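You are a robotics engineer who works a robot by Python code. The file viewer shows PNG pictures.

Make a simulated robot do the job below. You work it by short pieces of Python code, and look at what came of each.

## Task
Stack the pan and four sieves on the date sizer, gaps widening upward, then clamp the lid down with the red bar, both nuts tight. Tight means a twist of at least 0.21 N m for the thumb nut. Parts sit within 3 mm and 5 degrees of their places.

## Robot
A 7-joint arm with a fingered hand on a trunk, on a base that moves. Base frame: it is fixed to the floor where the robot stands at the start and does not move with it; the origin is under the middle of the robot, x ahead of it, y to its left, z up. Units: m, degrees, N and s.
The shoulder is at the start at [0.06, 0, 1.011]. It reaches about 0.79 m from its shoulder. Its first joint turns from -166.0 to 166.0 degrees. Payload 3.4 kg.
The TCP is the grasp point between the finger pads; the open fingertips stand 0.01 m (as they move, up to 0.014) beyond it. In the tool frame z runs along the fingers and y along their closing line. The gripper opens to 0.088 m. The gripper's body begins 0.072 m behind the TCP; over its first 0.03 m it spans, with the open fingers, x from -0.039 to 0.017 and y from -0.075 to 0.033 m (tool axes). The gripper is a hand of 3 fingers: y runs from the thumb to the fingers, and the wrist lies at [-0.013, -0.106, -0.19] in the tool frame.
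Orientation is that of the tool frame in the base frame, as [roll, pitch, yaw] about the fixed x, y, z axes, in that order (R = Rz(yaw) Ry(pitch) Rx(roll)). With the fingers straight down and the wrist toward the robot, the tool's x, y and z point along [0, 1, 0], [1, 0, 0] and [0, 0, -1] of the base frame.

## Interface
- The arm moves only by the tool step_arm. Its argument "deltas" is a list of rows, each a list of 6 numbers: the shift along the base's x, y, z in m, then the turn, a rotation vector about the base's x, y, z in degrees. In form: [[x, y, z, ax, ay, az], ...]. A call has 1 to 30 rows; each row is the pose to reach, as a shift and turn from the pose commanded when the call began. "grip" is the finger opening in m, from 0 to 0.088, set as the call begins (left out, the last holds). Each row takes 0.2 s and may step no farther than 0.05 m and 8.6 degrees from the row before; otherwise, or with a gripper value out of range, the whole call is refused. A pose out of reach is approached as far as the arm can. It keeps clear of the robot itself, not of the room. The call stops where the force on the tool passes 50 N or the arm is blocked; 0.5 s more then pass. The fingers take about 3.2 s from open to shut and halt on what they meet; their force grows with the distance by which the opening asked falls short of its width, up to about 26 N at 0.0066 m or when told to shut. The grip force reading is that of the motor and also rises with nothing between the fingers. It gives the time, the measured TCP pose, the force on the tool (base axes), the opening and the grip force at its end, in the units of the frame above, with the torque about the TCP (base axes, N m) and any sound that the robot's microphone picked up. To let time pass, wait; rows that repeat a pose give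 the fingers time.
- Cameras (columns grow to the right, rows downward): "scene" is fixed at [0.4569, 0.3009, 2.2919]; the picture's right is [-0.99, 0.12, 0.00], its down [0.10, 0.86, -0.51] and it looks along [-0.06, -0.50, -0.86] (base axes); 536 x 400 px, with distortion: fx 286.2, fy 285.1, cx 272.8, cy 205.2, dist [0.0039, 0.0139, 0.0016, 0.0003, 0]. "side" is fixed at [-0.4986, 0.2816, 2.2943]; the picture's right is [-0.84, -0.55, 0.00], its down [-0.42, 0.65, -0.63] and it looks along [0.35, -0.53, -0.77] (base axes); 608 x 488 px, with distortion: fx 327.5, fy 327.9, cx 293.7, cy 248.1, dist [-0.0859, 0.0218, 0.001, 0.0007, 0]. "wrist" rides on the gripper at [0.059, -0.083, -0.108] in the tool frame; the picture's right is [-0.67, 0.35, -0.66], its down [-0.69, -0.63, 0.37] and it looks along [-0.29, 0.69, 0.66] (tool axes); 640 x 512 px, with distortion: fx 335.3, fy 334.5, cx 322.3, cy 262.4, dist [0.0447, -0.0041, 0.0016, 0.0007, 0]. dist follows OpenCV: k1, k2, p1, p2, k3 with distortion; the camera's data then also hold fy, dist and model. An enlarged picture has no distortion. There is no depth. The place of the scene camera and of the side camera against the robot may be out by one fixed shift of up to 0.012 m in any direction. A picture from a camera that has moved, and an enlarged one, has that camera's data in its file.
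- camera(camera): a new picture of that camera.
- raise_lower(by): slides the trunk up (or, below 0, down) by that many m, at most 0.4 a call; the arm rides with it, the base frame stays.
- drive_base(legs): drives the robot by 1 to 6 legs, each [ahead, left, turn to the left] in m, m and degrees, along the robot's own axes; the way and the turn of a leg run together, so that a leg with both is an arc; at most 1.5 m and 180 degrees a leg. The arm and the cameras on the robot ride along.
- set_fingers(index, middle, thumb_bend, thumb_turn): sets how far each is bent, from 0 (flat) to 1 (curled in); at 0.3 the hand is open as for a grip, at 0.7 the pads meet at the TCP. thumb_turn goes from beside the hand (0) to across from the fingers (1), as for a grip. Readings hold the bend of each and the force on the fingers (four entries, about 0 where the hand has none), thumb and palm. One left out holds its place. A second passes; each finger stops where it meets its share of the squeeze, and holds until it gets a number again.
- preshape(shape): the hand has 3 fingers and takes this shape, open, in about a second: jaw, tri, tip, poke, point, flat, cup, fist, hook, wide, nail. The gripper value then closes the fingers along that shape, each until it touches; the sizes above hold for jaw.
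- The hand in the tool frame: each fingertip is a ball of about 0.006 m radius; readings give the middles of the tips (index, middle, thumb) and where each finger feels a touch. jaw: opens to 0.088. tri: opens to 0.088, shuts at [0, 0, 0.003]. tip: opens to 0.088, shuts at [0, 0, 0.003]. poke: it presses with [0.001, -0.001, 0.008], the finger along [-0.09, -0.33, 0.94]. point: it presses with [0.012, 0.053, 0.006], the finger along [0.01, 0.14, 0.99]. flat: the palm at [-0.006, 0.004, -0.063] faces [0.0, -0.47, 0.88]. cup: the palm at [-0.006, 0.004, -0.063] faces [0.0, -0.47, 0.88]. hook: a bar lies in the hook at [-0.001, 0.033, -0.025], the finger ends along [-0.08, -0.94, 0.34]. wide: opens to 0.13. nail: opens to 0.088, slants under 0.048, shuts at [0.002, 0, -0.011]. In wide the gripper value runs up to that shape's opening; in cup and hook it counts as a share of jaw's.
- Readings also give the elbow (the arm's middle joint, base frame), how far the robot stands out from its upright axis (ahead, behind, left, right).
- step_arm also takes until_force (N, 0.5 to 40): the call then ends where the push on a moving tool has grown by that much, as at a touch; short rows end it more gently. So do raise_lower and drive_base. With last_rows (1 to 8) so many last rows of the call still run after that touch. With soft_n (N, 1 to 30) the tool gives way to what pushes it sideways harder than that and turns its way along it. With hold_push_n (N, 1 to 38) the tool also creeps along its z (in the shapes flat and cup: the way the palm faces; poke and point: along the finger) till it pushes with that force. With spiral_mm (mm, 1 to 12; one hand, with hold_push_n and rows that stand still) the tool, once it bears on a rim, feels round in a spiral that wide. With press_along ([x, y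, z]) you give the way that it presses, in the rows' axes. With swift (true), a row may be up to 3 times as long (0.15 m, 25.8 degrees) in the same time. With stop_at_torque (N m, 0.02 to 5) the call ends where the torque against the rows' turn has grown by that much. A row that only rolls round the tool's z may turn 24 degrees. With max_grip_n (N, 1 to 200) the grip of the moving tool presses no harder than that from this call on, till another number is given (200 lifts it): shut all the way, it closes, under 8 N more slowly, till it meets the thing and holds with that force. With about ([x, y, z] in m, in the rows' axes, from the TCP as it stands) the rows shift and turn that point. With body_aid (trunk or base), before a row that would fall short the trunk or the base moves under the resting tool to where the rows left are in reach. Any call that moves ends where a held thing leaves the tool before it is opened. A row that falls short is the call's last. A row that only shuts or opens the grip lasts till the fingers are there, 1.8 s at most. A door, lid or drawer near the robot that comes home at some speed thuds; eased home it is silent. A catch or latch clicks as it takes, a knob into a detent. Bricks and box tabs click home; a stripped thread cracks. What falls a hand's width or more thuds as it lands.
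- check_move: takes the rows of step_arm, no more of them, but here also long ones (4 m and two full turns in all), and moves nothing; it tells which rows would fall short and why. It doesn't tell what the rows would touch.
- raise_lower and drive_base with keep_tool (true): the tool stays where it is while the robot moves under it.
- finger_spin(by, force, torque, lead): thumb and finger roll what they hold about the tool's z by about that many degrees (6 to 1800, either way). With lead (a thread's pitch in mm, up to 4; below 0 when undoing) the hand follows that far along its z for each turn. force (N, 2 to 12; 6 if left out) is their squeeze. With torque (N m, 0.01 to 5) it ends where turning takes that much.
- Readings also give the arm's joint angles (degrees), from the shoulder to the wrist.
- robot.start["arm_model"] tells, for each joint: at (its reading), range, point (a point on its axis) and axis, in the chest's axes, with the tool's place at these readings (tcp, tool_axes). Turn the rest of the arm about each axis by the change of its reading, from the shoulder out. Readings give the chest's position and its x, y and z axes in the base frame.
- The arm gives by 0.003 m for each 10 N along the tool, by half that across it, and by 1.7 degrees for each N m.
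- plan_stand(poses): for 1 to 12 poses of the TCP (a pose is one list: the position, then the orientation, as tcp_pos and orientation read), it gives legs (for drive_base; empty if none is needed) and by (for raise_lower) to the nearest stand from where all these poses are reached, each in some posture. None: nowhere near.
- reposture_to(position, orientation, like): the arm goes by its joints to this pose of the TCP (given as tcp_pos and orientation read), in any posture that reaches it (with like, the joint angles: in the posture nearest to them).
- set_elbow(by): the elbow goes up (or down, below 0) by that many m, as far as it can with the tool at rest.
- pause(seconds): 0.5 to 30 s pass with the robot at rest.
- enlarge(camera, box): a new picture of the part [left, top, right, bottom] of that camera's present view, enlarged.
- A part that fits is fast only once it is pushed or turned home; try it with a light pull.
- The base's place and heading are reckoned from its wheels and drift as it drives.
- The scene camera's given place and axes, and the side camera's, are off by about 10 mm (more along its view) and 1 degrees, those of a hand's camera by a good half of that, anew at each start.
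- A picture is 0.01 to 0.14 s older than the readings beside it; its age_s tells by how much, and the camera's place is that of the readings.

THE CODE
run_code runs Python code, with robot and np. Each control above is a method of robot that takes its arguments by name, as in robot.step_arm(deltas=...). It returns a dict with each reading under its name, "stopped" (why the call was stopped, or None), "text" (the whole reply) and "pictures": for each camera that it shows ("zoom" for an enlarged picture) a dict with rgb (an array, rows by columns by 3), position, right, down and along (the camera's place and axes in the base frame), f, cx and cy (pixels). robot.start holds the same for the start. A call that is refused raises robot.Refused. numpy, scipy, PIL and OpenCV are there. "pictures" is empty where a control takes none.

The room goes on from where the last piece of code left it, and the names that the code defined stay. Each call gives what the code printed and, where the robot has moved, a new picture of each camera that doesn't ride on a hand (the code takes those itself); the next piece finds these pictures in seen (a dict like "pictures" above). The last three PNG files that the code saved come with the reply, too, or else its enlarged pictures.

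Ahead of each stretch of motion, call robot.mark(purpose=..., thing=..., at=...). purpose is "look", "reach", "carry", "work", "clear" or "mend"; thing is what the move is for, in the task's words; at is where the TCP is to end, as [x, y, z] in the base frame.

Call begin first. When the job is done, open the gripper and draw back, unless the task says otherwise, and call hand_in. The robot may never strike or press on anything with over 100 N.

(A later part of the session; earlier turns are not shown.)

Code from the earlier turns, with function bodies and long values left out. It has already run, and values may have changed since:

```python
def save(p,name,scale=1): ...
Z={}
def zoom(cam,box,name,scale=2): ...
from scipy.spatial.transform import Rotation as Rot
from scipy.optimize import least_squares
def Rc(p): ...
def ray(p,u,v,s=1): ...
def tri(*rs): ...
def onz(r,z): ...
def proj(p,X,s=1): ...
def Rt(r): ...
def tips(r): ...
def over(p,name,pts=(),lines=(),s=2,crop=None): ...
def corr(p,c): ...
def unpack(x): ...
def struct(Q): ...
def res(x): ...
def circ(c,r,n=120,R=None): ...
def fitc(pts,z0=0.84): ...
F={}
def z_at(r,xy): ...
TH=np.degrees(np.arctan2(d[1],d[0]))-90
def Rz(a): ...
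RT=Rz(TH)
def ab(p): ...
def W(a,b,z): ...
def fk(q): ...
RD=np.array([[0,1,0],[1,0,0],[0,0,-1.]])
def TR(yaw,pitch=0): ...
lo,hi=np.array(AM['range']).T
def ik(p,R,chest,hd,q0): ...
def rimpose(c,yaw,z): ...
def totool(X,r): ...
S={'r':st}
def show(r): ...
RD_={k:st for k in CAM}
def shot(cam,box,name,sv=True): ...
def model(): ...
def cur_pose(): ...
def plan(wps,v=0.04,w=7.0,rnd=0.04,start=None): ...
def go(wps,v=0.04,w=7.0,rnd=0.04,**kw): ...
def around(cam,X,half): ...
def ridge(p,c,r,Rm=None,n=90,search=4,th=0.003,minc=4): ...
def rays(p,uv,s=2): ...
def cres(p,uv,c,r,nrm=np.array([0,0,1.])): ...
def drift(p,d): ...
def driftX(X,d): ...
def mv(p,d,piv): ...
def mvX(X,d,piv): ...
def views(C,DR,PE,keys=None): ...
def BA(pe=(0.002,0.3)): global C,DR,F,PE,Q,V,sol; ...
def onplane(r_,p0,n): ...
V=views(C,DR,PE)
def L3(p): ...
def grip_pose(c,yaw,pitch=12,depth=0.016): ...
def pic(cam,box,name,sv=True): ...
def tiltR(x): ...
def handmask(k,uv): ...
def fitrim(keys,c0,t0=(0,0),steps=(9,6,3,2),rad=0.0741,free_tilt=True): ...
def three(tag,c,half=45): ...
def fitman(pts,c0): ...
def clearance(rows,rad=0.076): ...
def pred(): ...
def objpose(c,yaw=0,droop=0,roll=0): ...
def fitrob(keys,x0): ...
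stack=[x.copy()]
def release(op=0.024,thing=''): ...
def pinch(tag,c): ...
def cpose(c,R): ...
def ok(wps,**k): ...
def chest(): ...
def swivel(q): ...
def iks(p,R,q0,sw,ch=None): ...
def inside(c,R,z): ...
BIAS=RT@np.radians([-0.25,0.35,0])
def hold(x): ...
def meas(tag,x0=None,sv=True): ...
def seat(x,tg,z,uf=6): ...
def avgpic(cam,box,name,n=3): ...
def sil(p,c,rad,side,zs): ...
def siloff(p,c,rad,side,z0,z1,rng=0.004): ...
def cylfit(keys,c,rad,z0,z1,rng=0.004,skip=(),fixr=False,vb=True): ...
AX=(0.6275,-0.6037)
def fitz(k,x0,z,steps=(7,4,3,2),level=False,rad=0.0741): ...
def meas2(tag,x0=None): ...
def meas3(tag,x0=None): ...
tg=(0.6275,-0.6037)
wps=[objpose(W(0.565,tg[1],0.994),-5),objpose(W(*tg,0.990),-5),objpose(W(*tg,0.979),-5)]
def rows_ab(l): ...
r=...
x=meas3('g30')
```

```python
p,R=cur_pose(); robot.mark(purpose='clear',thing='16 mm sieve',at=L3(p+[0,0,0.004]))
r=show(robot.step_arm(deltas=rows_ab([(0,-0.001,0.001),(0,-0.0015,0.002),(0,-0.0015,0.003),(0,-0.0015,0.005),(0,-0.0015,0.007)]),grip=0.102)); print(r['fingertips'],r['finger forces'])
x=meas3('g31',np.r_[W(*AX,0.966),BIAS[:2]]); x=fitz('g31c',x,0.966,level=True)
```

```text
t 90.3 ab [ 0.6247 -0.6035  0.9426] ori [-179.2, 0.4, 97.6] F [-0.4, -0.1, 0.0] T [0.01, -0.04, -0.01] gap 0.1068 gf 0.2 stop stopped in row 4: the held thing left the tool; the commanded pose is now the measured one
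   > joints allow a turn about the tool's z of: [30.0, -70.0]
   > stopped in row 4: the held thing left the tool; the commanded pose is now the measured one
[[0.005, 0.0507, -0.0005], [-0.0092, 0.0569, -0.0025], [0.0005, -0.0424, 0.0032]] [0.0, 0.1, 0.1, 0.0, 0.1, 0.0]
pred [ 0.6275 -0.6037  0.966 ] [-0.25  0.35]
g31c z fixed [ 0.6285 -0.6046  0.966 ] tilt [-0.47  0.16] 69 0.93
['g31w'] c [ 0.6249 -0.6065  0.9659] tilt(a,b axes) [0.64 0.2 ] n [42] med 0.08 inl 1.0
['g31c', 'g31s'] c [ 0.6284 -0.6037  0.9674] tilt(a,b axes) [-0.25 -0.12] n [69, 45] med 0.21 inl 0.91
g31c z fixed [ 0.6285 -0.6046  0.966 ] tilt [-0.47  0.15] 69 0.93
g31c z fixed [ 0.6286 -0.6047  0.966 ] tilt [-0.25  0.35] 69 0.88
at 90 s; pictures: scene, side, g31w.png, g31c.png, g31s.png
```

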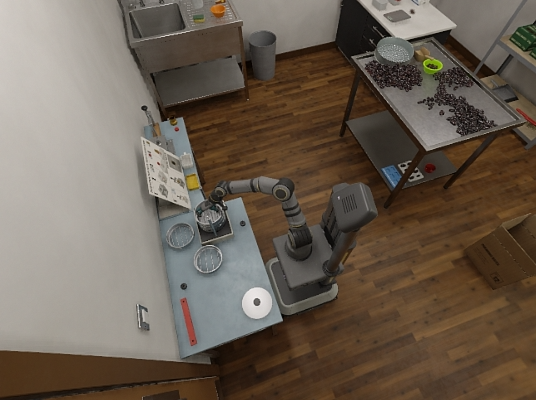

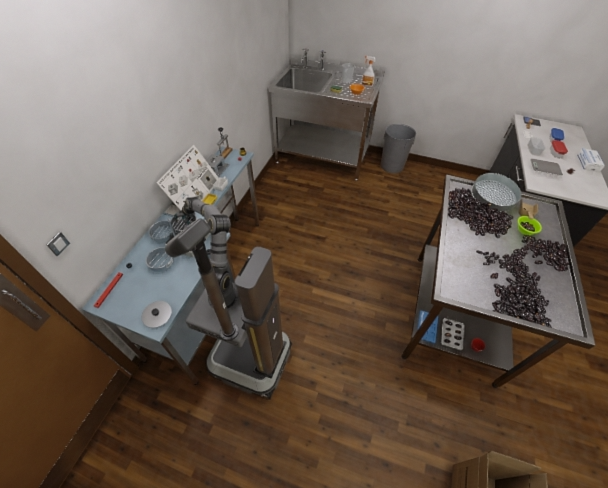

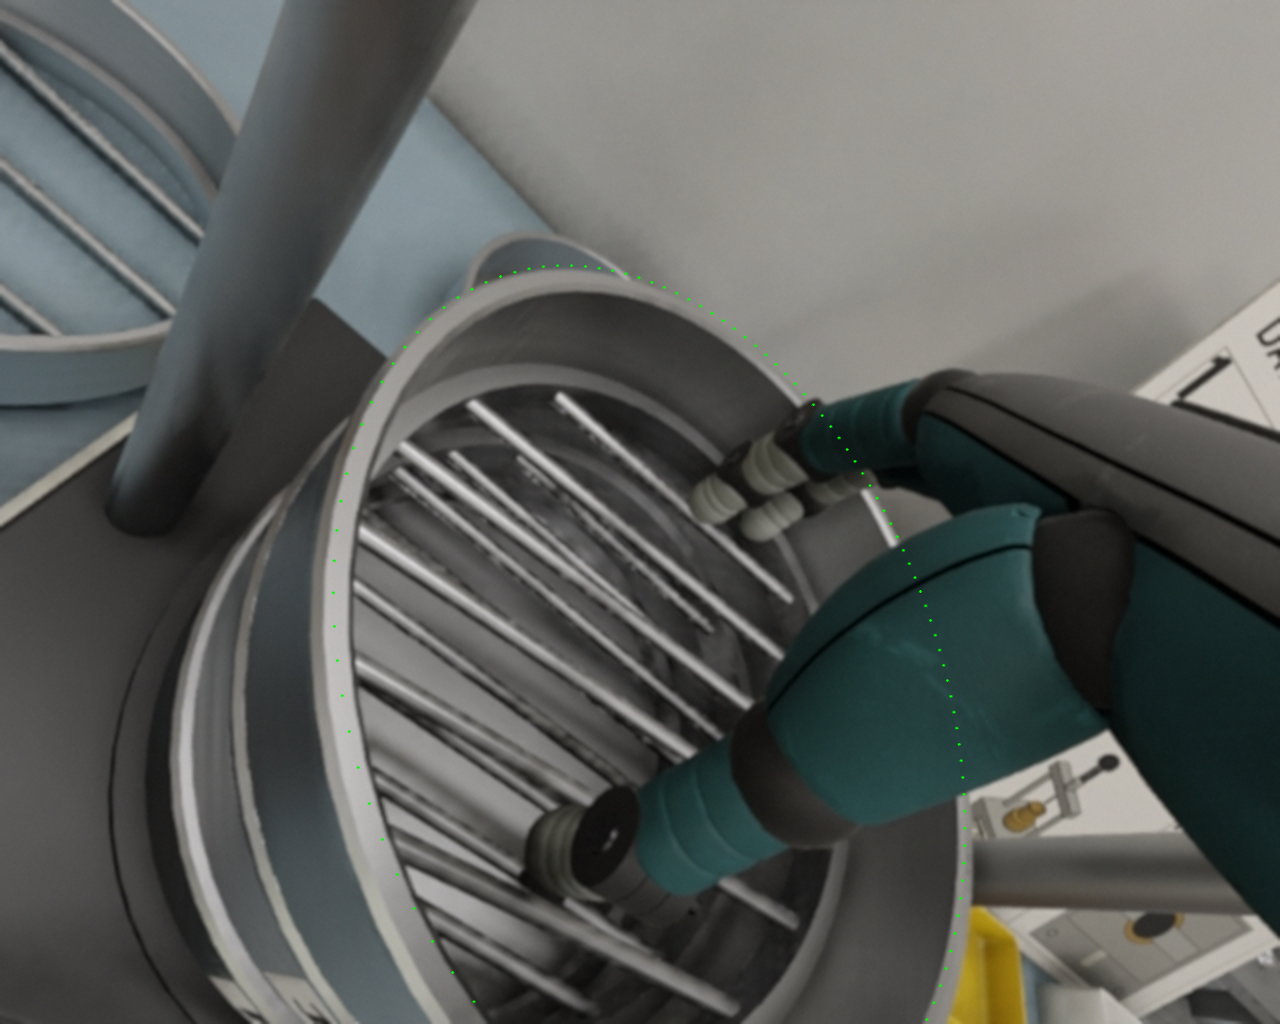

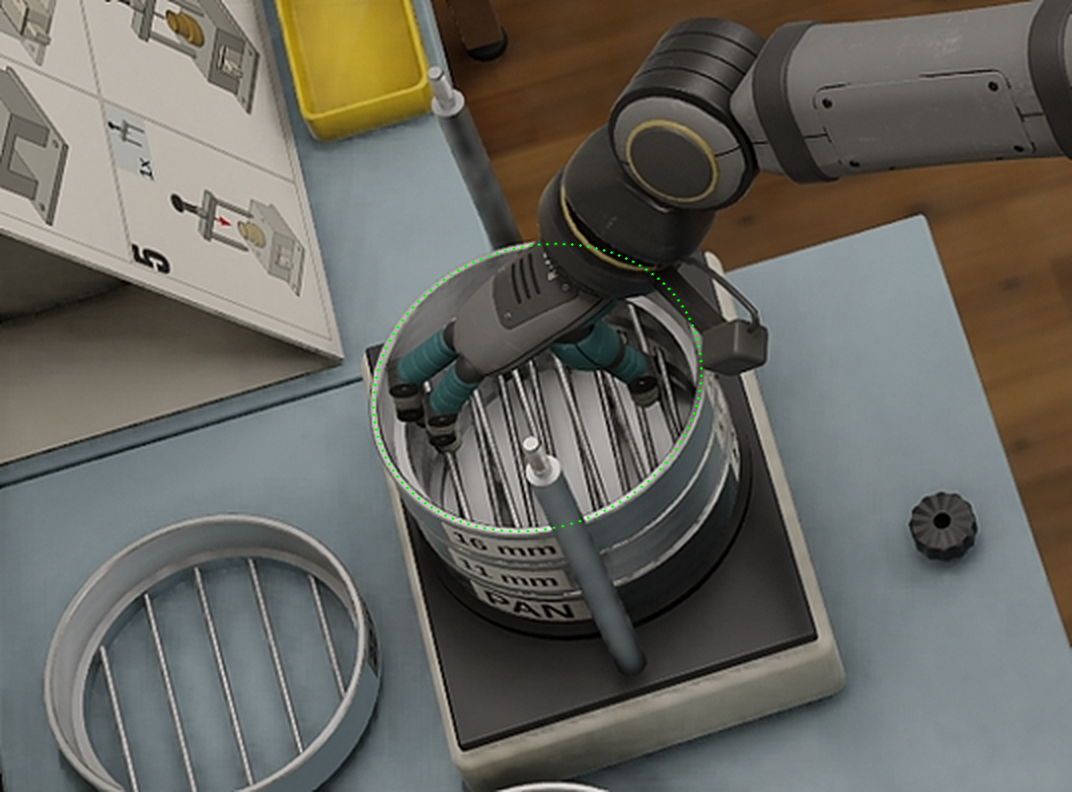

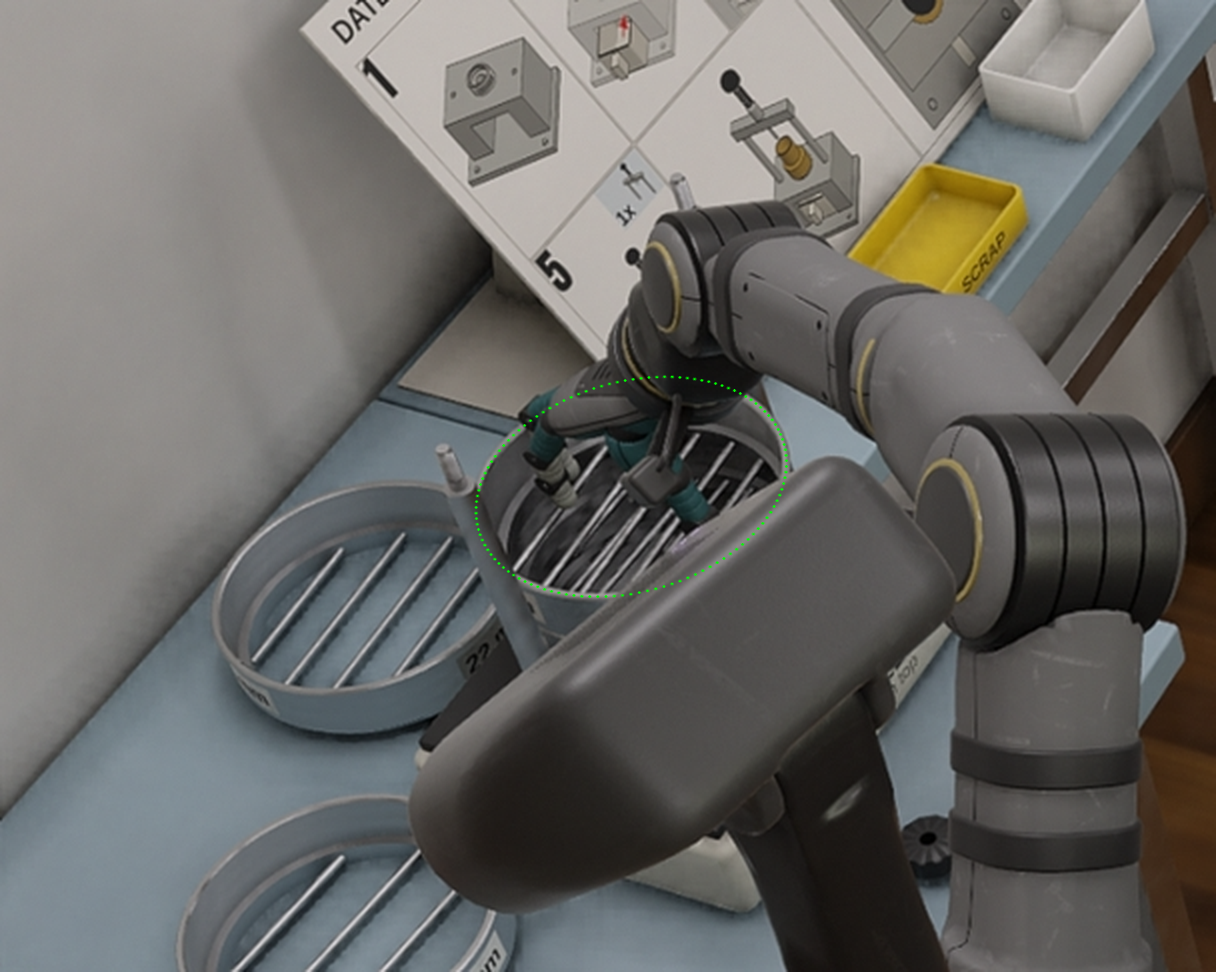

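```python
stack.append(np.r_[W(0.6285,-0.6042,0.9665),BIAS[:2]])
def jac(q):
    p0,R0,_=fk(q); J=np.zeros((6,7))
    for i in range(7):
        d=q.copy(); d[i]+=0.01; p,R,_=fk(d); J[:,i]=np.r_[p-p0,Rot.from_matrix(R@R0.T).as_rotvec()]/np.radians(0.01)
    return p0,R0,J
def simrows(rows,q0,start=None,ch=None,sub=3):
    cp,cR=chest() if ch is None else ch; p0,R0=cur_pose() if start is None else start; q=np.array(q0,float); out=[]; rows=np.vstack([np.zeros(6),rows])
    for t in np.arange(1,(len(rows)-1)*sub+1)/sub:
        d=np.array([np.interp(t,np.arange(len(rows)),rows[:,j]) for j in range(6)])
        pl=cR.T@(p0+d[:3]-cp); Rl=cR.T@Rot.from_rotvec(np.radians(d[3:])).as_matrix()@R0
        for it in range(4):
            p,R,J=jac(q); e=np.r_[pl-p,Rot.from_matrix(Rl@R.T).as_rotvec()]
            q=q+np.degrees(J.T@np.linalg.solve(J@J.T+1e-5*np.eye(6),e))
        out.append(q.copy())
    return np.array(out)
STK={'top':0.9665}; OBS={'s29':(ab(F['s29']),0.076,0.841),'lid':(ab(F['lid']),0.02,0.838)}
def spheres(q,ch=None):
    cp,cR=chest() if ch is None else ch; p,R,pts=fk(q); L=[]
    for t in np.linspace(0,1,12): L.append(('fore',pts[3]+(pts[5]-pts[3])*t,0.046-0.011*t))
    L.append(('wrist',pts[5],0.046)); L.append(('elbow',pts[3],0.06))
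    T_=lambda v:p+R@np.array(v)
    for t in(0.03,0.05,0.07): L.append(('flange',T_(np.array([-0.013,-0.106,-0.19])+t*np.array([0,.6,.8])),0.037))
    for t in np.linspace(0,1,4): L.append(('palm',T_(np.array([-0.013,-0.05,-0.115])*(1-t)+t*np.array([-0.005,0.005,-0.075])),0.027))
    L.append(('cam',T_([0.064,-0.090,-0.114]),0.023)); L.append(('cam',T_([0.04,-0.09,-0.135]),0.018)); L.append(('thumb',T_([-0.003,-0.035,-0.06]),0.017))
    return [(n,ab(cp+cR@c),r_) for n,c,r_ in L]
def dcyl(c,xy,rad,top):
    h=np.linalg.norm(c[:2]-np.array(xy[:2]))-rad; v=c[2]-top
    return np.hypot(max(h,0),max(v,0)) if (h>0 or v>0) else max(h,v)
def clear(q,ch=None):
    best={}
    for n,c,r_ in spheres(q,ch):
        ds={'postN':dcyl(c,(0.6268,-0.5068),0.007,1.082),'postF':dcyl(c,(0.6282,-0.7006),0.007,1.082),'stack':dcyl(c,AX,0.076,STK['top']),'wall':0.924-c[0]}
        for k,(xy,rad,top) in OBS.items(): ds[k]=dcyl(c,xy,rad,top)
        t=np.clip(((c[[0,2]]-[0.73,0.81])@[0.153,0.253])/(0.153**2+0.253**2),0,1); ds['poster']=np.linalg.norm(c-[0.73+0.153*t,min(c[1],-0.747),0.81+0.253*t])
        for k,d in ds.items():
            if k not in best or d-r_<best[k][0]: best[k]=(round(float(d-r_),3),n)
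    return best
def TRr(yaw,pitch=0,roll=0):
    "roll>0 leans the wrist toward tool -x"
    return Rz(TH+yaw)@Rot.from_euler('x',roll,degrees=True).as_matrix()@Rot.from_euler('y',-pitch,degrees=True).as_matrix()@RD
c22=F['s22'][:3]+W(-0.0015,-0.001,0)
def inside2(c,R,depth=0.0115): return np.array(c[:3])-[0,0,depth]-R@[-0.003,0.001,-0.012]
for yaw,roll in[(-70,10),(-75,15),(-80,15),(-80,20),(-90,15),(-90,20),(-90,25)]:
    R=TRr(yaw,0,roll); p=inside2(c22,R); q,e=iks(p,R,np.array([17,60,0,50,-60,70,100.]),0); _,_,pts=fk(q)
    print(yaw,roll,q.round(),round(e,1),round(np.linalg.norm(pts[5]-pts[1]),3),{k:v for k,v in clear(q).items() if v[0]<0.06})
# does a min-norm model reproduce the last carry?
r0=RD_['g27w']; st0=(np.array(r0['tcp_pos']),Rt(r0))
wps=[(W(0.66,-0.16,0.944),TR(-10)),(W(0.512,-0.44,0.97),TR(-5)),(W(0.512,-0.56,0.97),TR(-5)),(W(0.55,AX[1],0.97),TR(-5))]
print(simrows(plan(wps,v=0.036,w=6,rnd=[0.08,0.06,0.04],start=st0),r0['joint angles'],st0)[2::6].round())
```

```text
-70 10 [ 22.  68.   0.  43. -32.  42.  71.] 0.0 0.557 {'postN': (0.003, 'fore'), 'stack': (0.041, 'flange')}
-75 15 [ 22.  65.   0.  48. -36.  38.  81.] 0.0 0.55 {'postN': (0.003, 'fore'), 'stack': (0.037, 'flange')}
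-80 15 [ 21.  67.   0.  44. -37.  43.  86.] 0.0 0.555 {'postN': (0.01, 'fore'), 'stack': (0.044, 'flange')}
-80 20 [ 22.  63.   0.  53. -40.  35.  93.] 0.0 0.543 {'postN': (0.006, 'fore'), 'stack': (0.033, 'wrist')}
-90 15 [ 19.  74.   0.  32. -38.  54.  93.] 0.0 0.568 {'postN': (0.024, 'fore'), 'stack': (0.057, 'flange'), 'wall': (0.044, 'cam')}
-90 20 [ 20.  67.   0.  45. -42.  45. 102.] 0.0 0.554 {'postN': (0.02, 'fore'), 'stack': (0.049, 'flange'), 'wall': (0.054, 'cam')}
-90 25 [ 20.  64.   0.  53. -48.  37. 111.] 0.0 0.541 {'postN': (0.017, 'fore'), 'stack': (0.041, 'flange')}
[[ -20.   35.   15.   92.  -58.   40.   87.]
 [ -13.   22.   17.  104.  -54.   37.   79.]
 [  -4.    8.   19.  115.  -43.   32.   65.]
 [   2.   -4.   15.  126.  -28.   26.   44.]
 [   1.  -14.    2.  134.  -12.   24.   18.]
 [  -3.  -21.  -15.  138.   -4.   25.   -4.]
 [  -6.  -26.  -32.  138.   -1.   29.  -22.]
 [ -13.  -24.  -51.  131.    4.   33.  -39.]
 [ -33.  -18.  -80.  119.   13.   38.  -54.]
 [ -63.  -22. -108.  107.    8.   39.  -51.]]
at 90 s; pictures: none, as the robot has not moved
```

```python
for yaw,roll,sw in[(-90,20,-20),(-90,20,-40),(-90,20,20),(-100,22,0),(-100,25,0),(-100,25,-25),(-95,22,-20)]:
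    R=TRr(yaw,0,roll); p=inside2(c22,R); q,e=iks(p,R,np.array([17,60,0,50,-60,70,100.]),sw); _,_,pts=fk(q)
    print(yaw,roll,sw,q.round(),round(e,1),round(np.linalg.norm(pts[5]-pts[1]),3),{k:v for k,v in clear(q).items() if v[0]<0.06})
def simrep(wps,q0=None,start=None,ch=None,n=5,**k):
    rows=plan(wps,start=start,**k); qs=simrows(rows,S['r']['joint angles'] if q0 is None else q0,start,ch,sub=2); best={}
    for i,q in enumerate(qs):
        for kk,v in clear(q,ch).items():
            if kk not in best or v[0]<best[kk][0]: best[kk]=(*v,i//2+1)
    print('rows',len(rows),'end',qs[-1].round(),'sw',round(swivel(qs[-1])),'lim margin',np.minimum(qs-lo,hi-qs).min(0).round(),'maxstep',round(abs(np.diff(qs,axis=0)).max()*2),{k:v for k,v in best.items() if v[0]<0.05}); return qs
p,R=cur_pose()
for z in(1.0,1.04,1.08):
  for a in (0.48,0.52,0.56):
    wps=[(p+[0,0,0.05],R),(W(a,-0.58,z),TR(-10)),(W(a,-0.40,z),TR(-30)),(W(0.70,-0.33,z-0.04),TRr(-60,0,10)),(W(0.80,-0.42,0.92),TRr(-90,0,20))]
    print(z,a,end=' '); simrep(wps,v=0.042,rnd=[0.015,0.05,0.08,0.08])
```

```text
-90 20 -20 [ 11.  69. -21.  45. -17.  41.  93.] 0.0 0.554 {'postN': (0.029, 'fore'), 'stack': (0.049, 'flange'), 'wall': (0.054, 'cam')}
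-90 20 -40 [  4.  73. -42.  45.  10.  41.  83.] 0.0 0.554 {'postN': (0.037, 'fore'), 'stack': (0.049, 'flange'), 'wall': (0.054, 'cam')}
-90 20 20 [ 28.  69.  21.  45. -65.  50. 108.] 0.0 0.554 {'postN': (0.01, 'fore'), 'stack': (0.049, 'flange'), 'wall': (0.054, 'cam')}
-100 22 0 [ 18.  72.   0.  36. -44.  53. 111.] 0.0 0.564 {'postN': (0.032, 'fore'), 'wall': (0.043, 'cam')}
-100 25 0 [ 18.  69.   0.  44. -47.  48. 117.] 0.0 0.556 {'postN': (0.031, 'fore'), 'stack': (0.056, 'flange'), 'wall': (0.049, 'cam')}
-100 25 -25 [  8.  71. -26.  44. -17.  44. 107.] 0.0 0.556 {'postN': (0.042, 'fore'), 'stack': (0.056, 'flange'), 'wall': (0.049, 'cam')}
-95 22 -20 [ 11.  70. -21.  43. -20.  44. 101.] 0.0 0.556 {'postN': (0.034, 'fore'), 'stack': (0.053, 'flange'), 'wall': (0.051, 'cam')}
1.0 0.48 rows 20 end [ 25.  47.  37.  72. -72.  68. 126.] sw 26 lim margin [73. 50. 23.  6. 92. 47. 46.] maxstep 47 {'stack': (0.028, 'thumb', 1)}
1.0 0.52 rows 19 end [ 13.  42.  16.  72. -57.  60. 122.] sw 11 lim margin [ 73.  51.  23.  12. 106.  55.  50.] maxstep 57 {'stack': (0.028, 'thumb', 1)}
1.0 0.56 rows 18 end [  2.  41.   0.  72. -46.  56. 118.] sw 0 lim margin [ 73.  51.  23.  19. 116.  59.  54.] maxstep 77 {'postN': (0.03, 'palm', 6), 'stack': (0.028, 'thumb', 1)}
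1.04 0.48 rows 21 end [ 19.  44.  27.  72. -65.  64. 124.] sw 18 lim margin [73. 48. 23. 12. 99. 51. 48.] maxstep 53 {'stack': (0.028, 'thumb', 1)}
1.04 0.52 rows 19 end [ 10.  42.  13.  72. -55.  59. 121.] sw 9 lim margin [ 73.  51.  23.  18. 109.  56.  51.] maxstep 50 {'stack': (0.028, 'thumb', 1)}
1.04 0.56 rows 18 end [-37.  82. -96.  72.  62.  63.  66.] sw -90 lim margin [ 73.  36.  20.  24. 101.  52. 106.] maxstep 33 {'postN': (0.039, 'palm', 6), 'stack': (0.028, 'thumb', 1)}
1.08 0.48 rows 21 end [ 16.  43.  22.  72. -62.  62. 123.] sw 15 lim margin [ 73.  49.  23.  20. 102.  53.  49.] maxstep 43 {'stack': (0.028, 'thumb', 1)}
1.08 0.52 rows 20 end [ -36.   89. -104.   72.   72.   68.   63.] sw -100 lim margin [ 73.  29.  12.  25.  92.  42. 108.] maxstep 41 {'stack': (0.028, 'thumb', 1)}
1.08 0.56 rows 19 end [-37.  85. -99.  72.  66.  65.  65.] sw -94 lim margin [ 73.  33.  18.  31.  98.  48. 107.] maxstep 40 {'stack': (0.028, 'thumb', 1)}
at 90 s; pictures: none, as the robot has not moved
```

```python
R22=TRr(-96,0,22); p22=inside2(c22,R22); print(ab(p22))
wps=[(p+[0,0,0.052],R),(W(0.535,-0.58,1.0),TR(-10)),(W(0.535,-0.40,1.0),TR(-25)),(W(0.70,-0.345,0.96),TRr(-60,0,10)),(W(0.805,-0.47,0.895),R22)]
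qs=simrep(wps,v=0.04,rnd=[0.015,0.05,0.08,0.08])
simrep([(p22+[0,0,0.05],R22),(p22,R22)],qs[-1],wps[-1],v=0.025,rnd=0.02)
robot.mark(purpose='reach',thing='22 mm sieve',at=L3(p22))
r=go(wps,v=0.04,rnd=[0.015,0.05,0.08,0.08],grip=0.1); print(r['joint angles'],swivel(np.array(r['joint angles'])),r['fingertips'])
simrep([(p22+[0,0,0.05],R22),(p22,R22)],v=0.025,rnd=0.02)
ks=three('g32',W(0.74,-0.54,0.92)); fitrim(ks[:1],c22,steps=(6,4,3),free_tilt=False); fitrim(ks[1:],stack[-1],steps=(3,2)); over(V[ks[0]],'a',[],[circ(c22,0.0741)]); save(Z[ks[1]],'b.png',2); save(Z[ks[2]],'c.png',2)
```

```text
[ 0.826  -0.5872  0.8191]
rows 20 end [ 10.  47.   4.  67. -51.  55. 123.] sw 3 lim margin [ 73.  51.  23.  14. 111.  60.  49.] maxstep 54 {'stack': (0.028, 'thumb', 1)}
rows 9 end [ 21.  69.   5.  42. -49.  49. 110.] sw 4 lim margin [143.  49. 141.  40. 113.  60.  49.] maxstep 6 {'postN': (0.024, 'fore', 7), 'wall': (0.049, 'cam', 7)}
t 95.3 ab [ 0.805  -0.471   0.8959] ori [179.9, -22.0, 6.5] F [0.3, 1.0, 0.1] T [-0.01, 0.01, 0.04] gap 0.0997 gf 0.1 stop None
   > joints allow a turn about the tool's z of: [30.0, -40.0]
[-29.5, 87.2, -97.0, 67.1, 66.4, 62.1, 70.3] -93.95936813824923 [[0.0049, 0.0547, -0.001], [-0.0096, 0.0562, 0.0003], [0.0003, -0.0561, -0.0021]]
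rows 9 end [ -4.  94. -93.  43.  69.  55.  74.] sw -94 lim margin [135.  24.  50.  41.  95.  53.  98.] maxstep 6 {'wall': (0.049, 'cam', 7)}
['g32w'] c [ 0.8196 -0.5871  0.8389] tilt(a,b axes) [0. 0.] n [59] med 0.16 inl 0.95
['g32c', 'g32s'] c [ 0.628  -0.6039  0.9669] tilt(a,b axes) [0.1  0.51] n [77, 62] med 0.22 inl 0.91
at 95 s; pictures: scene, side, a.png, b.png, c.png
```

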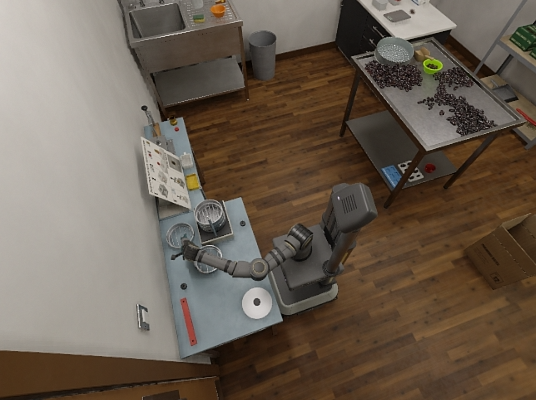

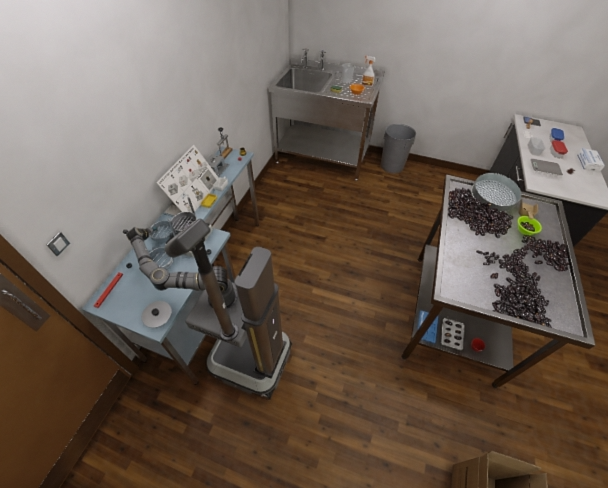

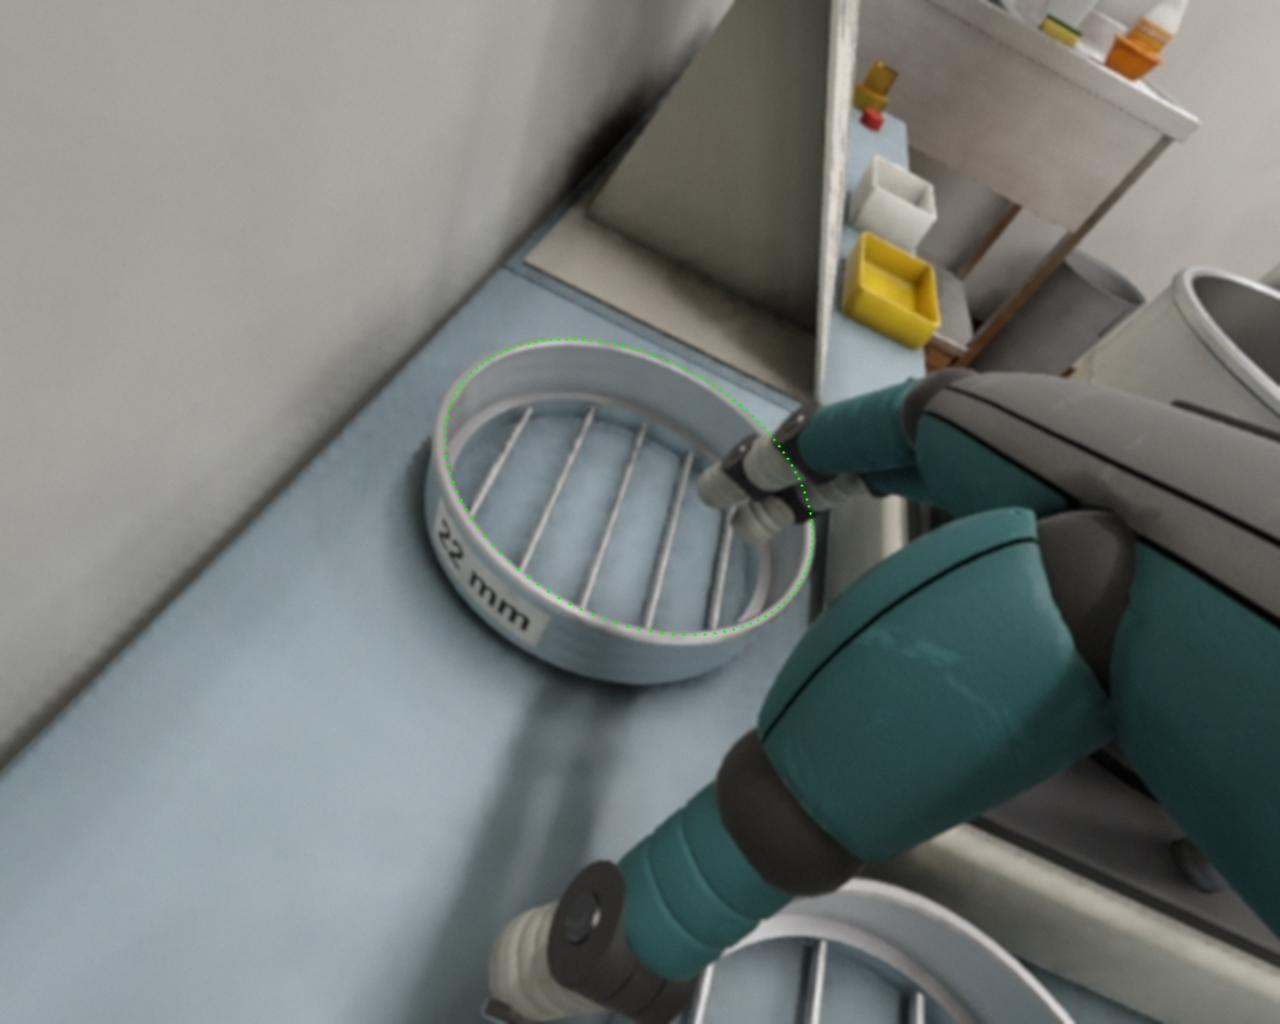

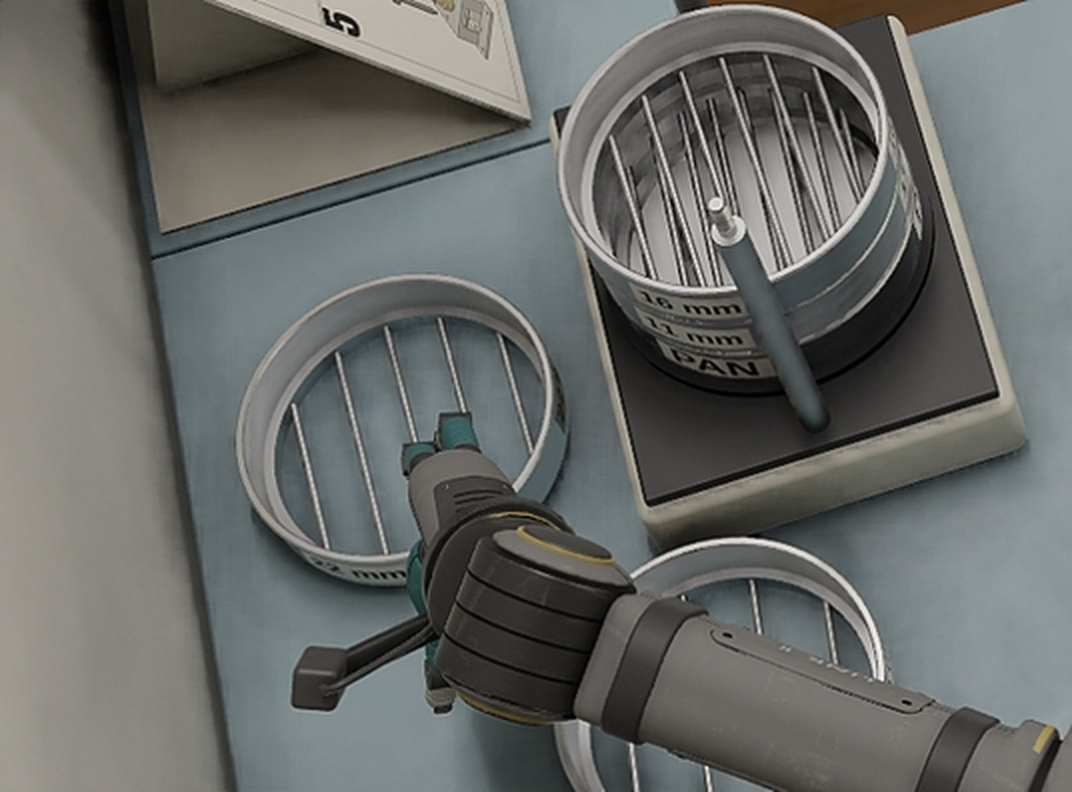

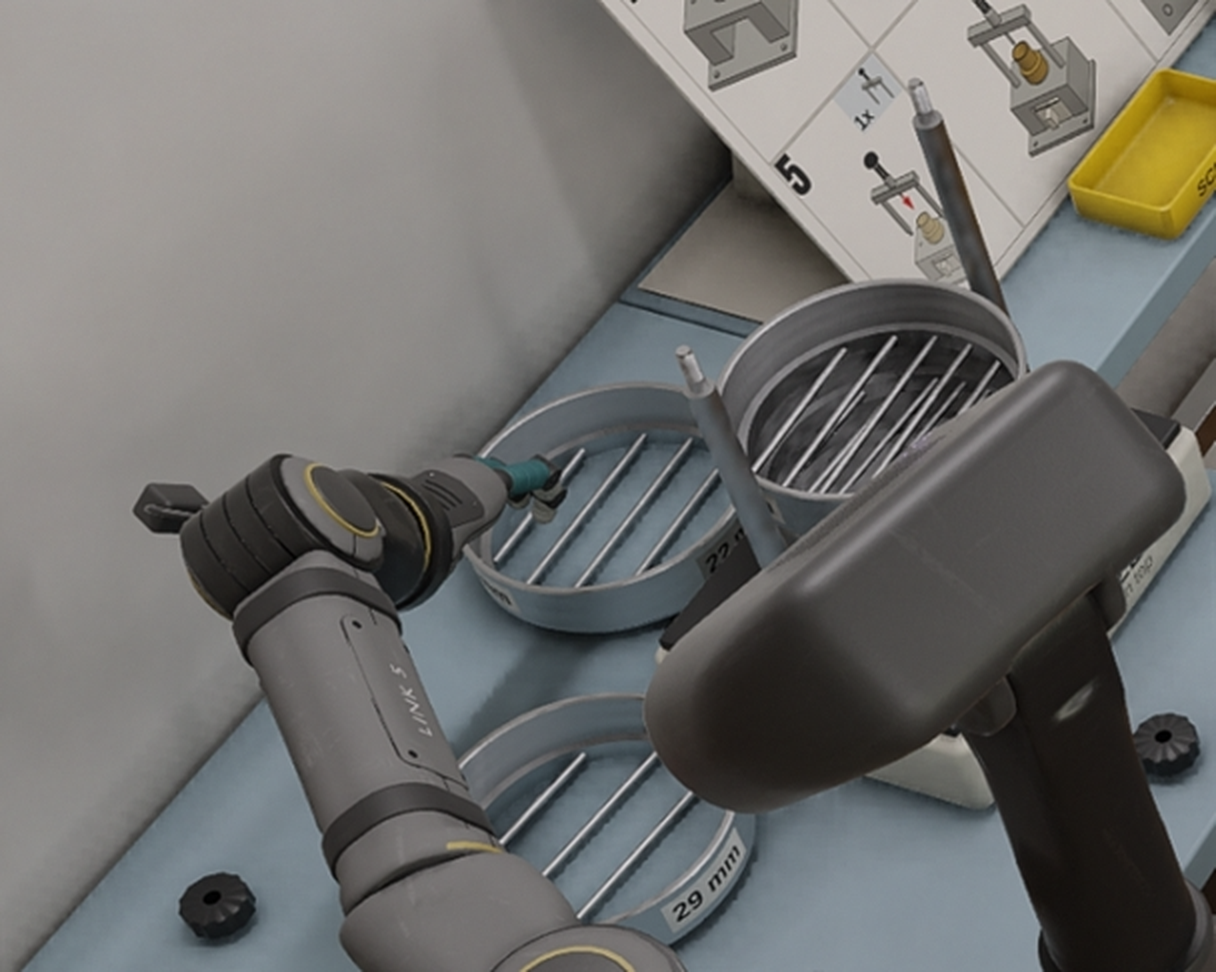

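```python
c22=W(0.8196,-0.5871,0.840); R22=TRr(-90,0,19); p22=inside2(c22,R22)
wps=[(p22+[0,0,0.052],R22),(p22,R22)]
simrep(wps,v=0.025,rnd=0.018)
r=go(wps,v=0.025,rnd=0.018); print(r['joint angles'],r['finger forces'],[ab(t) for t in tips(r)])
r=show(robot.step_arm(deltas=[[0,0,z,0,0,0] for z in(0,-0.0003,-0.0008,-0.0015,-0.002,-0.002)],grip=0.128)); print(r['fingertips'],r['finger forces'],r['bend'])
x=meas3('g33',np.r_[c22+[0,0,0.002],0,0]); hold(x)
```

```text
rows 9 end [ -3.  92. -91.  42.  70.  54.  65.] sw -92 lim margin [135.  26.  50.  40.  94.  53. 102.] maxstep 7 {'postN': (0.045, 'fore', 7)}
t 98.3 ab [ 0.827  -0.5843  0.817 ] ori [180.0, -19.1, 12.6] F [-0.9, -0.5, -0.1] T [0.02, -0.02, 0.0] gap 0.0997 gf 0.1 stop None
   > joints allow a turn about the tool's z of: [10.0, -30.0]
[-4.0, 92.2, -90.4, 42.9, 69.4, 53.2, 65.4] [0.0, 0.0, 0.0, 0.0, 0.0, 0.1] [array([ 0.8314, -0.639 ,  0.8195]), array([ 0.8181, -0.6405,  0.8136]), array([ 0.8266, -0.5282,  0.8191])]
t 100.6 ab [ 0.8271 -0.5843  0.8157] ori [179.8, -19.2, 12.6] F [-0.1, 0.3, -2.8] T [-0.03, -0.04, 0.0] gap 0.1253 gf 0.0 stop None
   > touch: [[0.0087, 0.0728, -0.0058], [-0.0088, 0.0741, -0.022], [0.0037, -0.0688, -0.0064]]
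   > joints allow a turn about the tool's z of: [10.0, -30.0]
[[0.0057, 0.0682, -0.0092], [-0.0087, 0.0646, -0.007], [-0.0016, -0.0627, -0.0062]] [9.2, 24.1, 0.0, 0.1, 33.2, 0.0] [0.16, 0.2, 0.14, 1.0]
pred [ 0.8196 -0.5871  0.842 ] [0. 0.]
g33c z fixed [ 0.8197 -0.5843  0.842 ] tilt [-0.05  0.13] 72 0.96
['g33w'] c [ 0.8198 -0.5858  0.84  ] tilt(a,b axes) [-0.09  1.84] n [47] med 0.09 inl 0.98
['g33c', 'g33s'] c [ 0.8201 -0.5852  0.8404] tilt(a,b axes) [-0.18  0.5 ] n [72, 36] med 0.11 inl 0.91
g33c z fixed [ 0.82   -0.5851  0.8404] tilt [-0.2   0.11] 72 0.96
held at [ 0.0014  0.0009 -0.0256] yaw -90.0
at 101 s; pictures: scene, side, g33w.png, g33c.png, g33s.png
```

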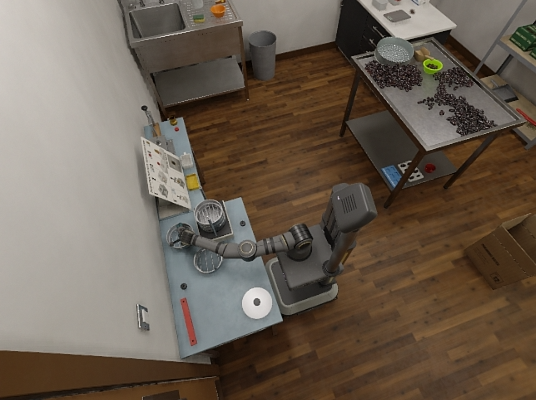

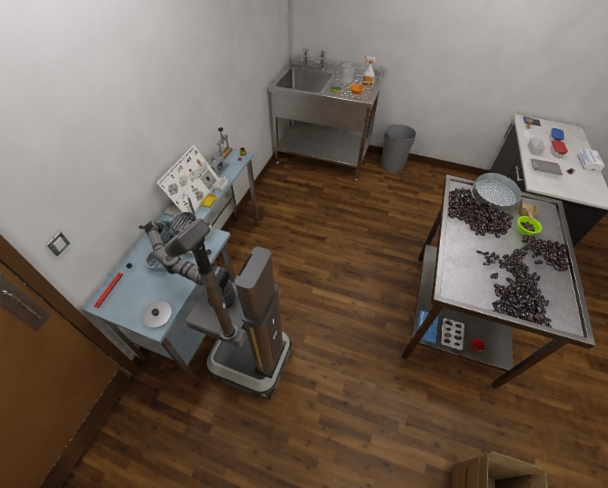

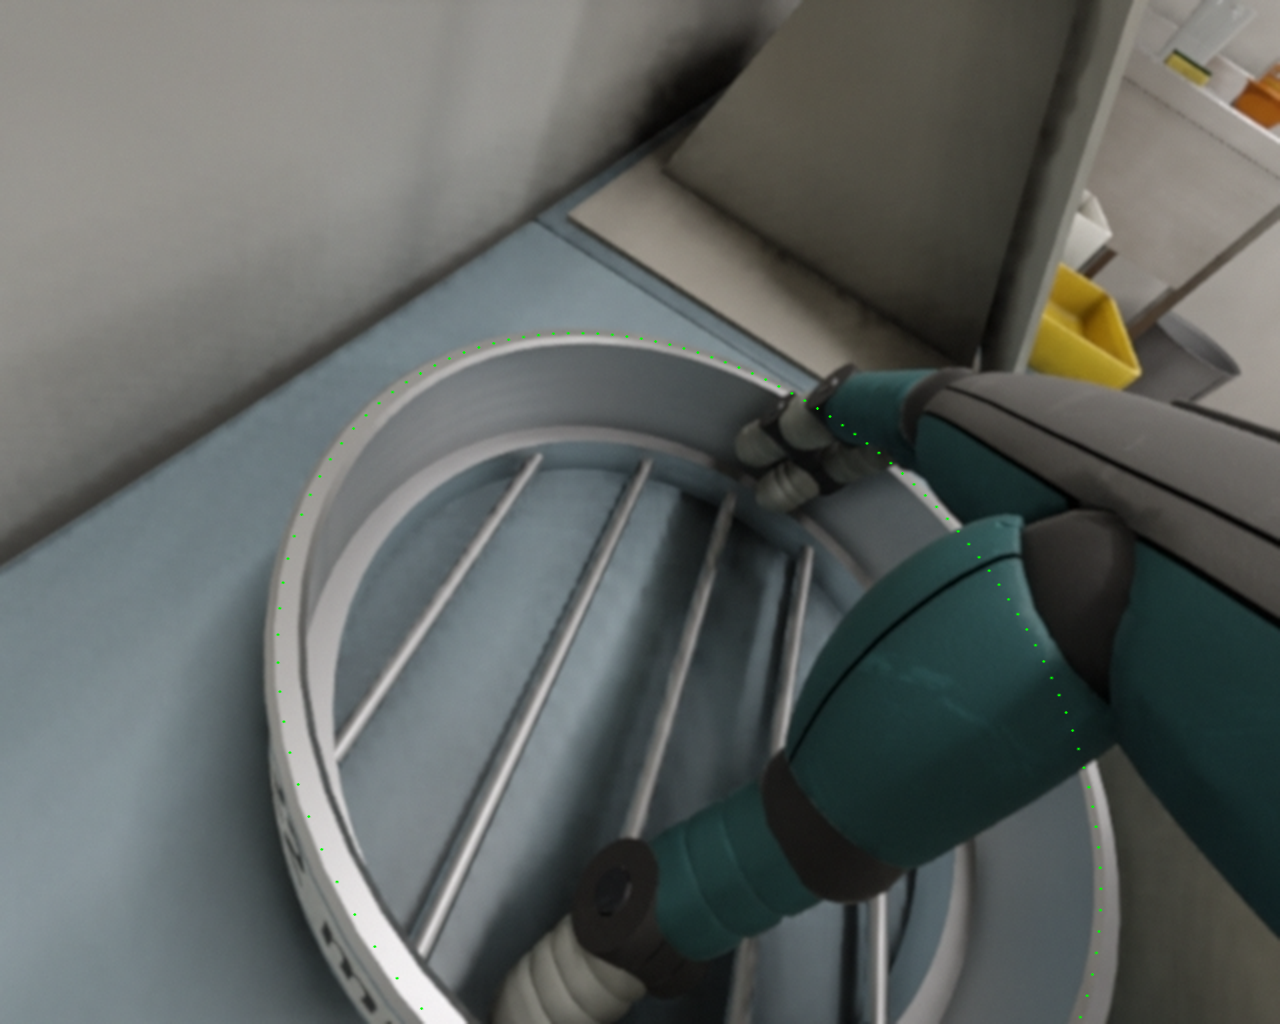

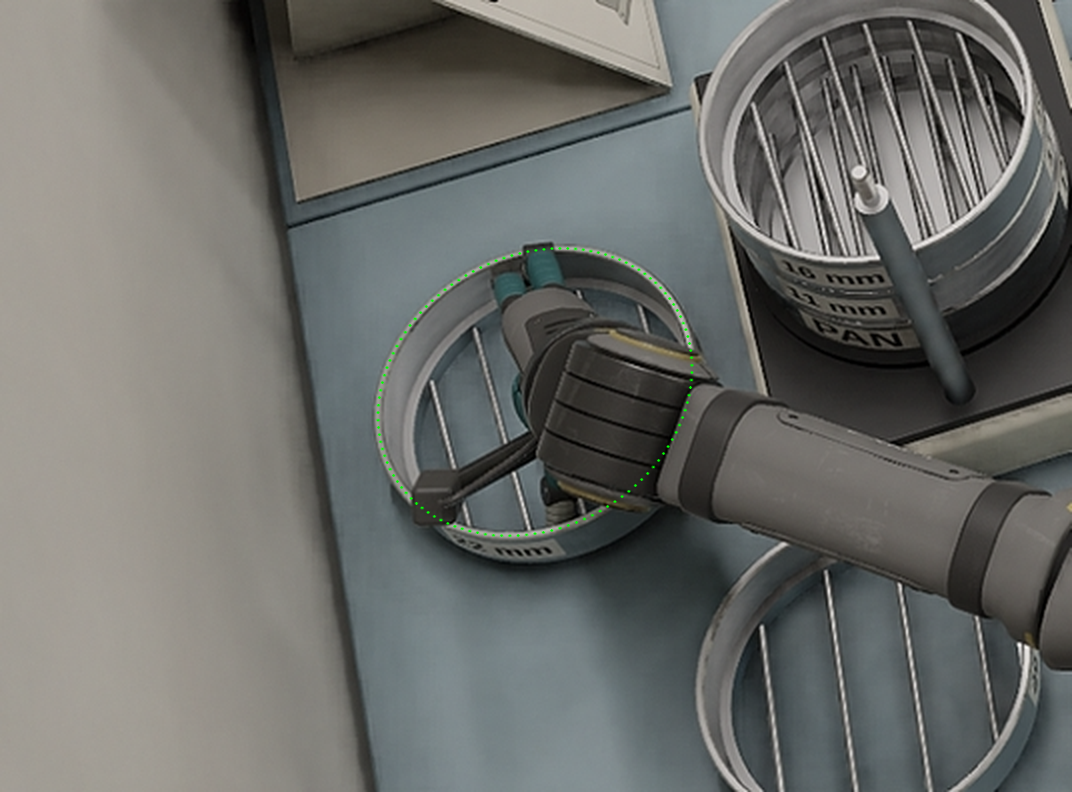

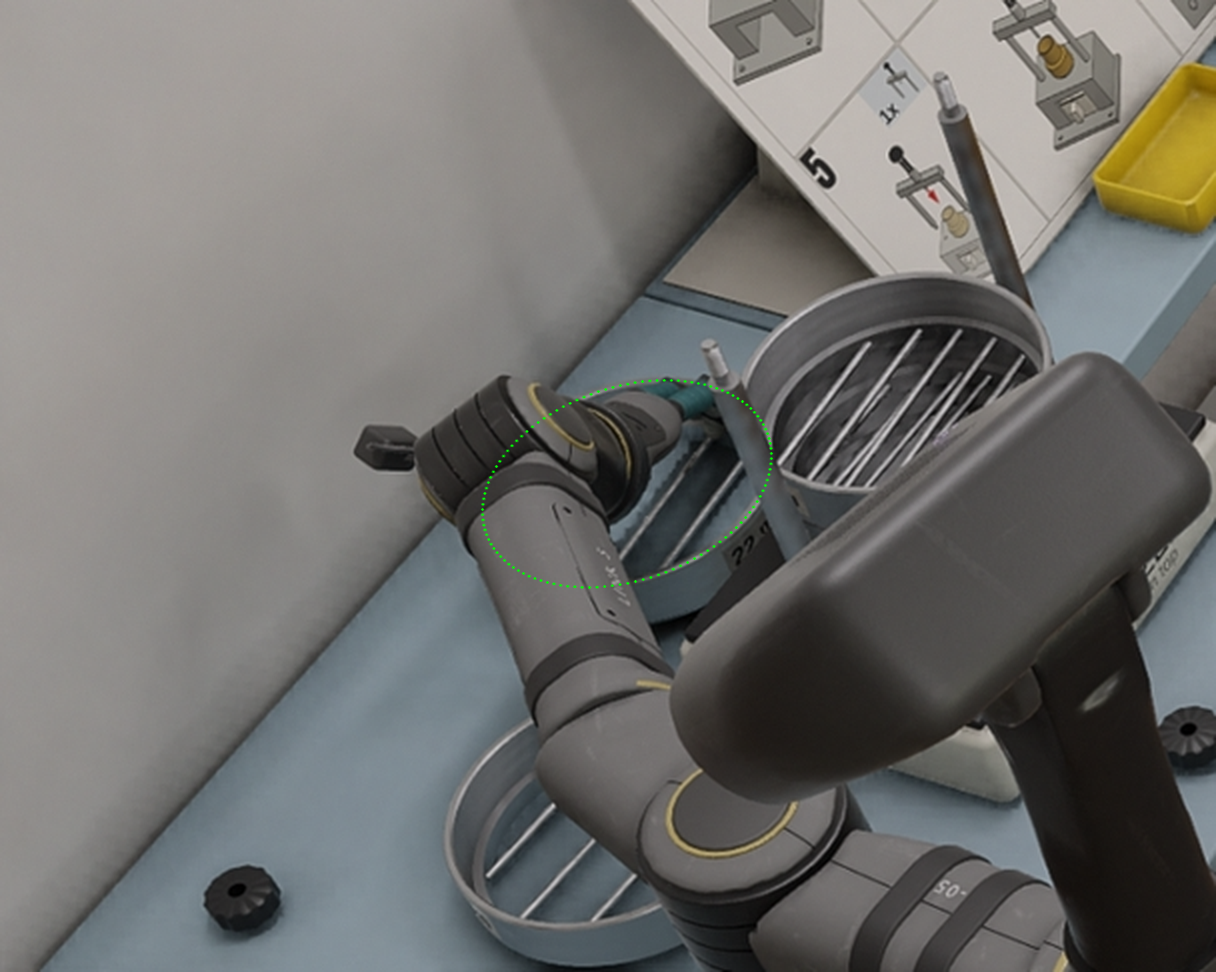

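```python
robot.mark(purpose='carry',thing='22 mm sieve',at=L3(W(*AX,0.974)))
p,R=cur_pose(); cp,cR=chest()
wps=[objpose(W(0.812,-0.587,1.05),-85),objpose(W(0.72,AX[1],1.05),-35)]
full=wps+[objpose(W(*AX,1.035),-20),objpose(W(*AX,0.998),-20)]
for dz in (0.0,0.1):
    simrep(full,start=(p+[0,0,dz],R),ch=(cp+[0,0,dz],cR),v=0.03,rnd=0.03)
r=show(robot.raise_lower(by=0.1)); print(r['fingertips'],r['finger forces'],r['trunk travel left (down, up)'])
x=meas3('g34'); hold(x)
```

```text
rows 20 end [  2.  45. -73.  89.  86.  76. -62.] sw -45 lim margin [157.  26.  53.  30.  78.  37. 107.] maxstep 15 {'postN': (0.04, 'fore', 5), 'postF': (0.041, 'palm', 18), 'stack': (0.045, 'thumb', 20)}
rows 17 end [  4.  55. -66.  95.  98.  72. -74.] sw -49 lim margin [153.  26.  56.  42.  66.  42.  98.] maxstep 15 {'postN': (0.046, 'cam', 13), 'postF': (0.041, 'palm', 15), 'stack': (0.045, 'thumb', 17)}
t 102.5 ab [ 0.8263 -0.584   0.9142] ori [179.9, -19.0, 12.6] F [0.6, -0.7, -3.3] T [-0.01, -0.02, 0.01] gap 0.1261 gf 0.0 stop None
   > touch: [[0.0074, 0.075, -0.007], [-0.0102, 0.0772, -0.0241], [-0.0079, -0.0672, -0.0056]]
[[0.0032, 0.0706, -0.0124], [-0.0103, 0.0683, -0.0093], [-0.0111, -0.0586, -0.0063]] [10.8, 26.5, 0.1, 0.0, 36.2, 0.1] [-0.584, 0.006]
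pred [ 0.8193 -0.5849  0.9389] [-0.0868  0.6978]
g34c z fixed [ 0.8145 -0.5874  0.9389] tilt [-2.59  3.39] 71 0.93
['g34w'] c [ 0.8137 -0.5879  0.9379] tilt(a,b axes) [-2.52  4.21] n [45] med 0.16 inl 1.0
['g34c', 'g34s'] c [ 0.8134 -0.5844  0.9442] tilt(a,b axes) [-2.2   3.58] n [71, 20] med 0.18 inl 0.86
g34c z fixed [ 0.8145 -0.5874  0.9389] tilt [-2.58  3.4 ] 71 0.93
held at [-0.0031  0.0034 -0.0272] yaw -89.9
at 103 s; pictures: scene, side, g34w.png, g34c.png, g34s.png
```

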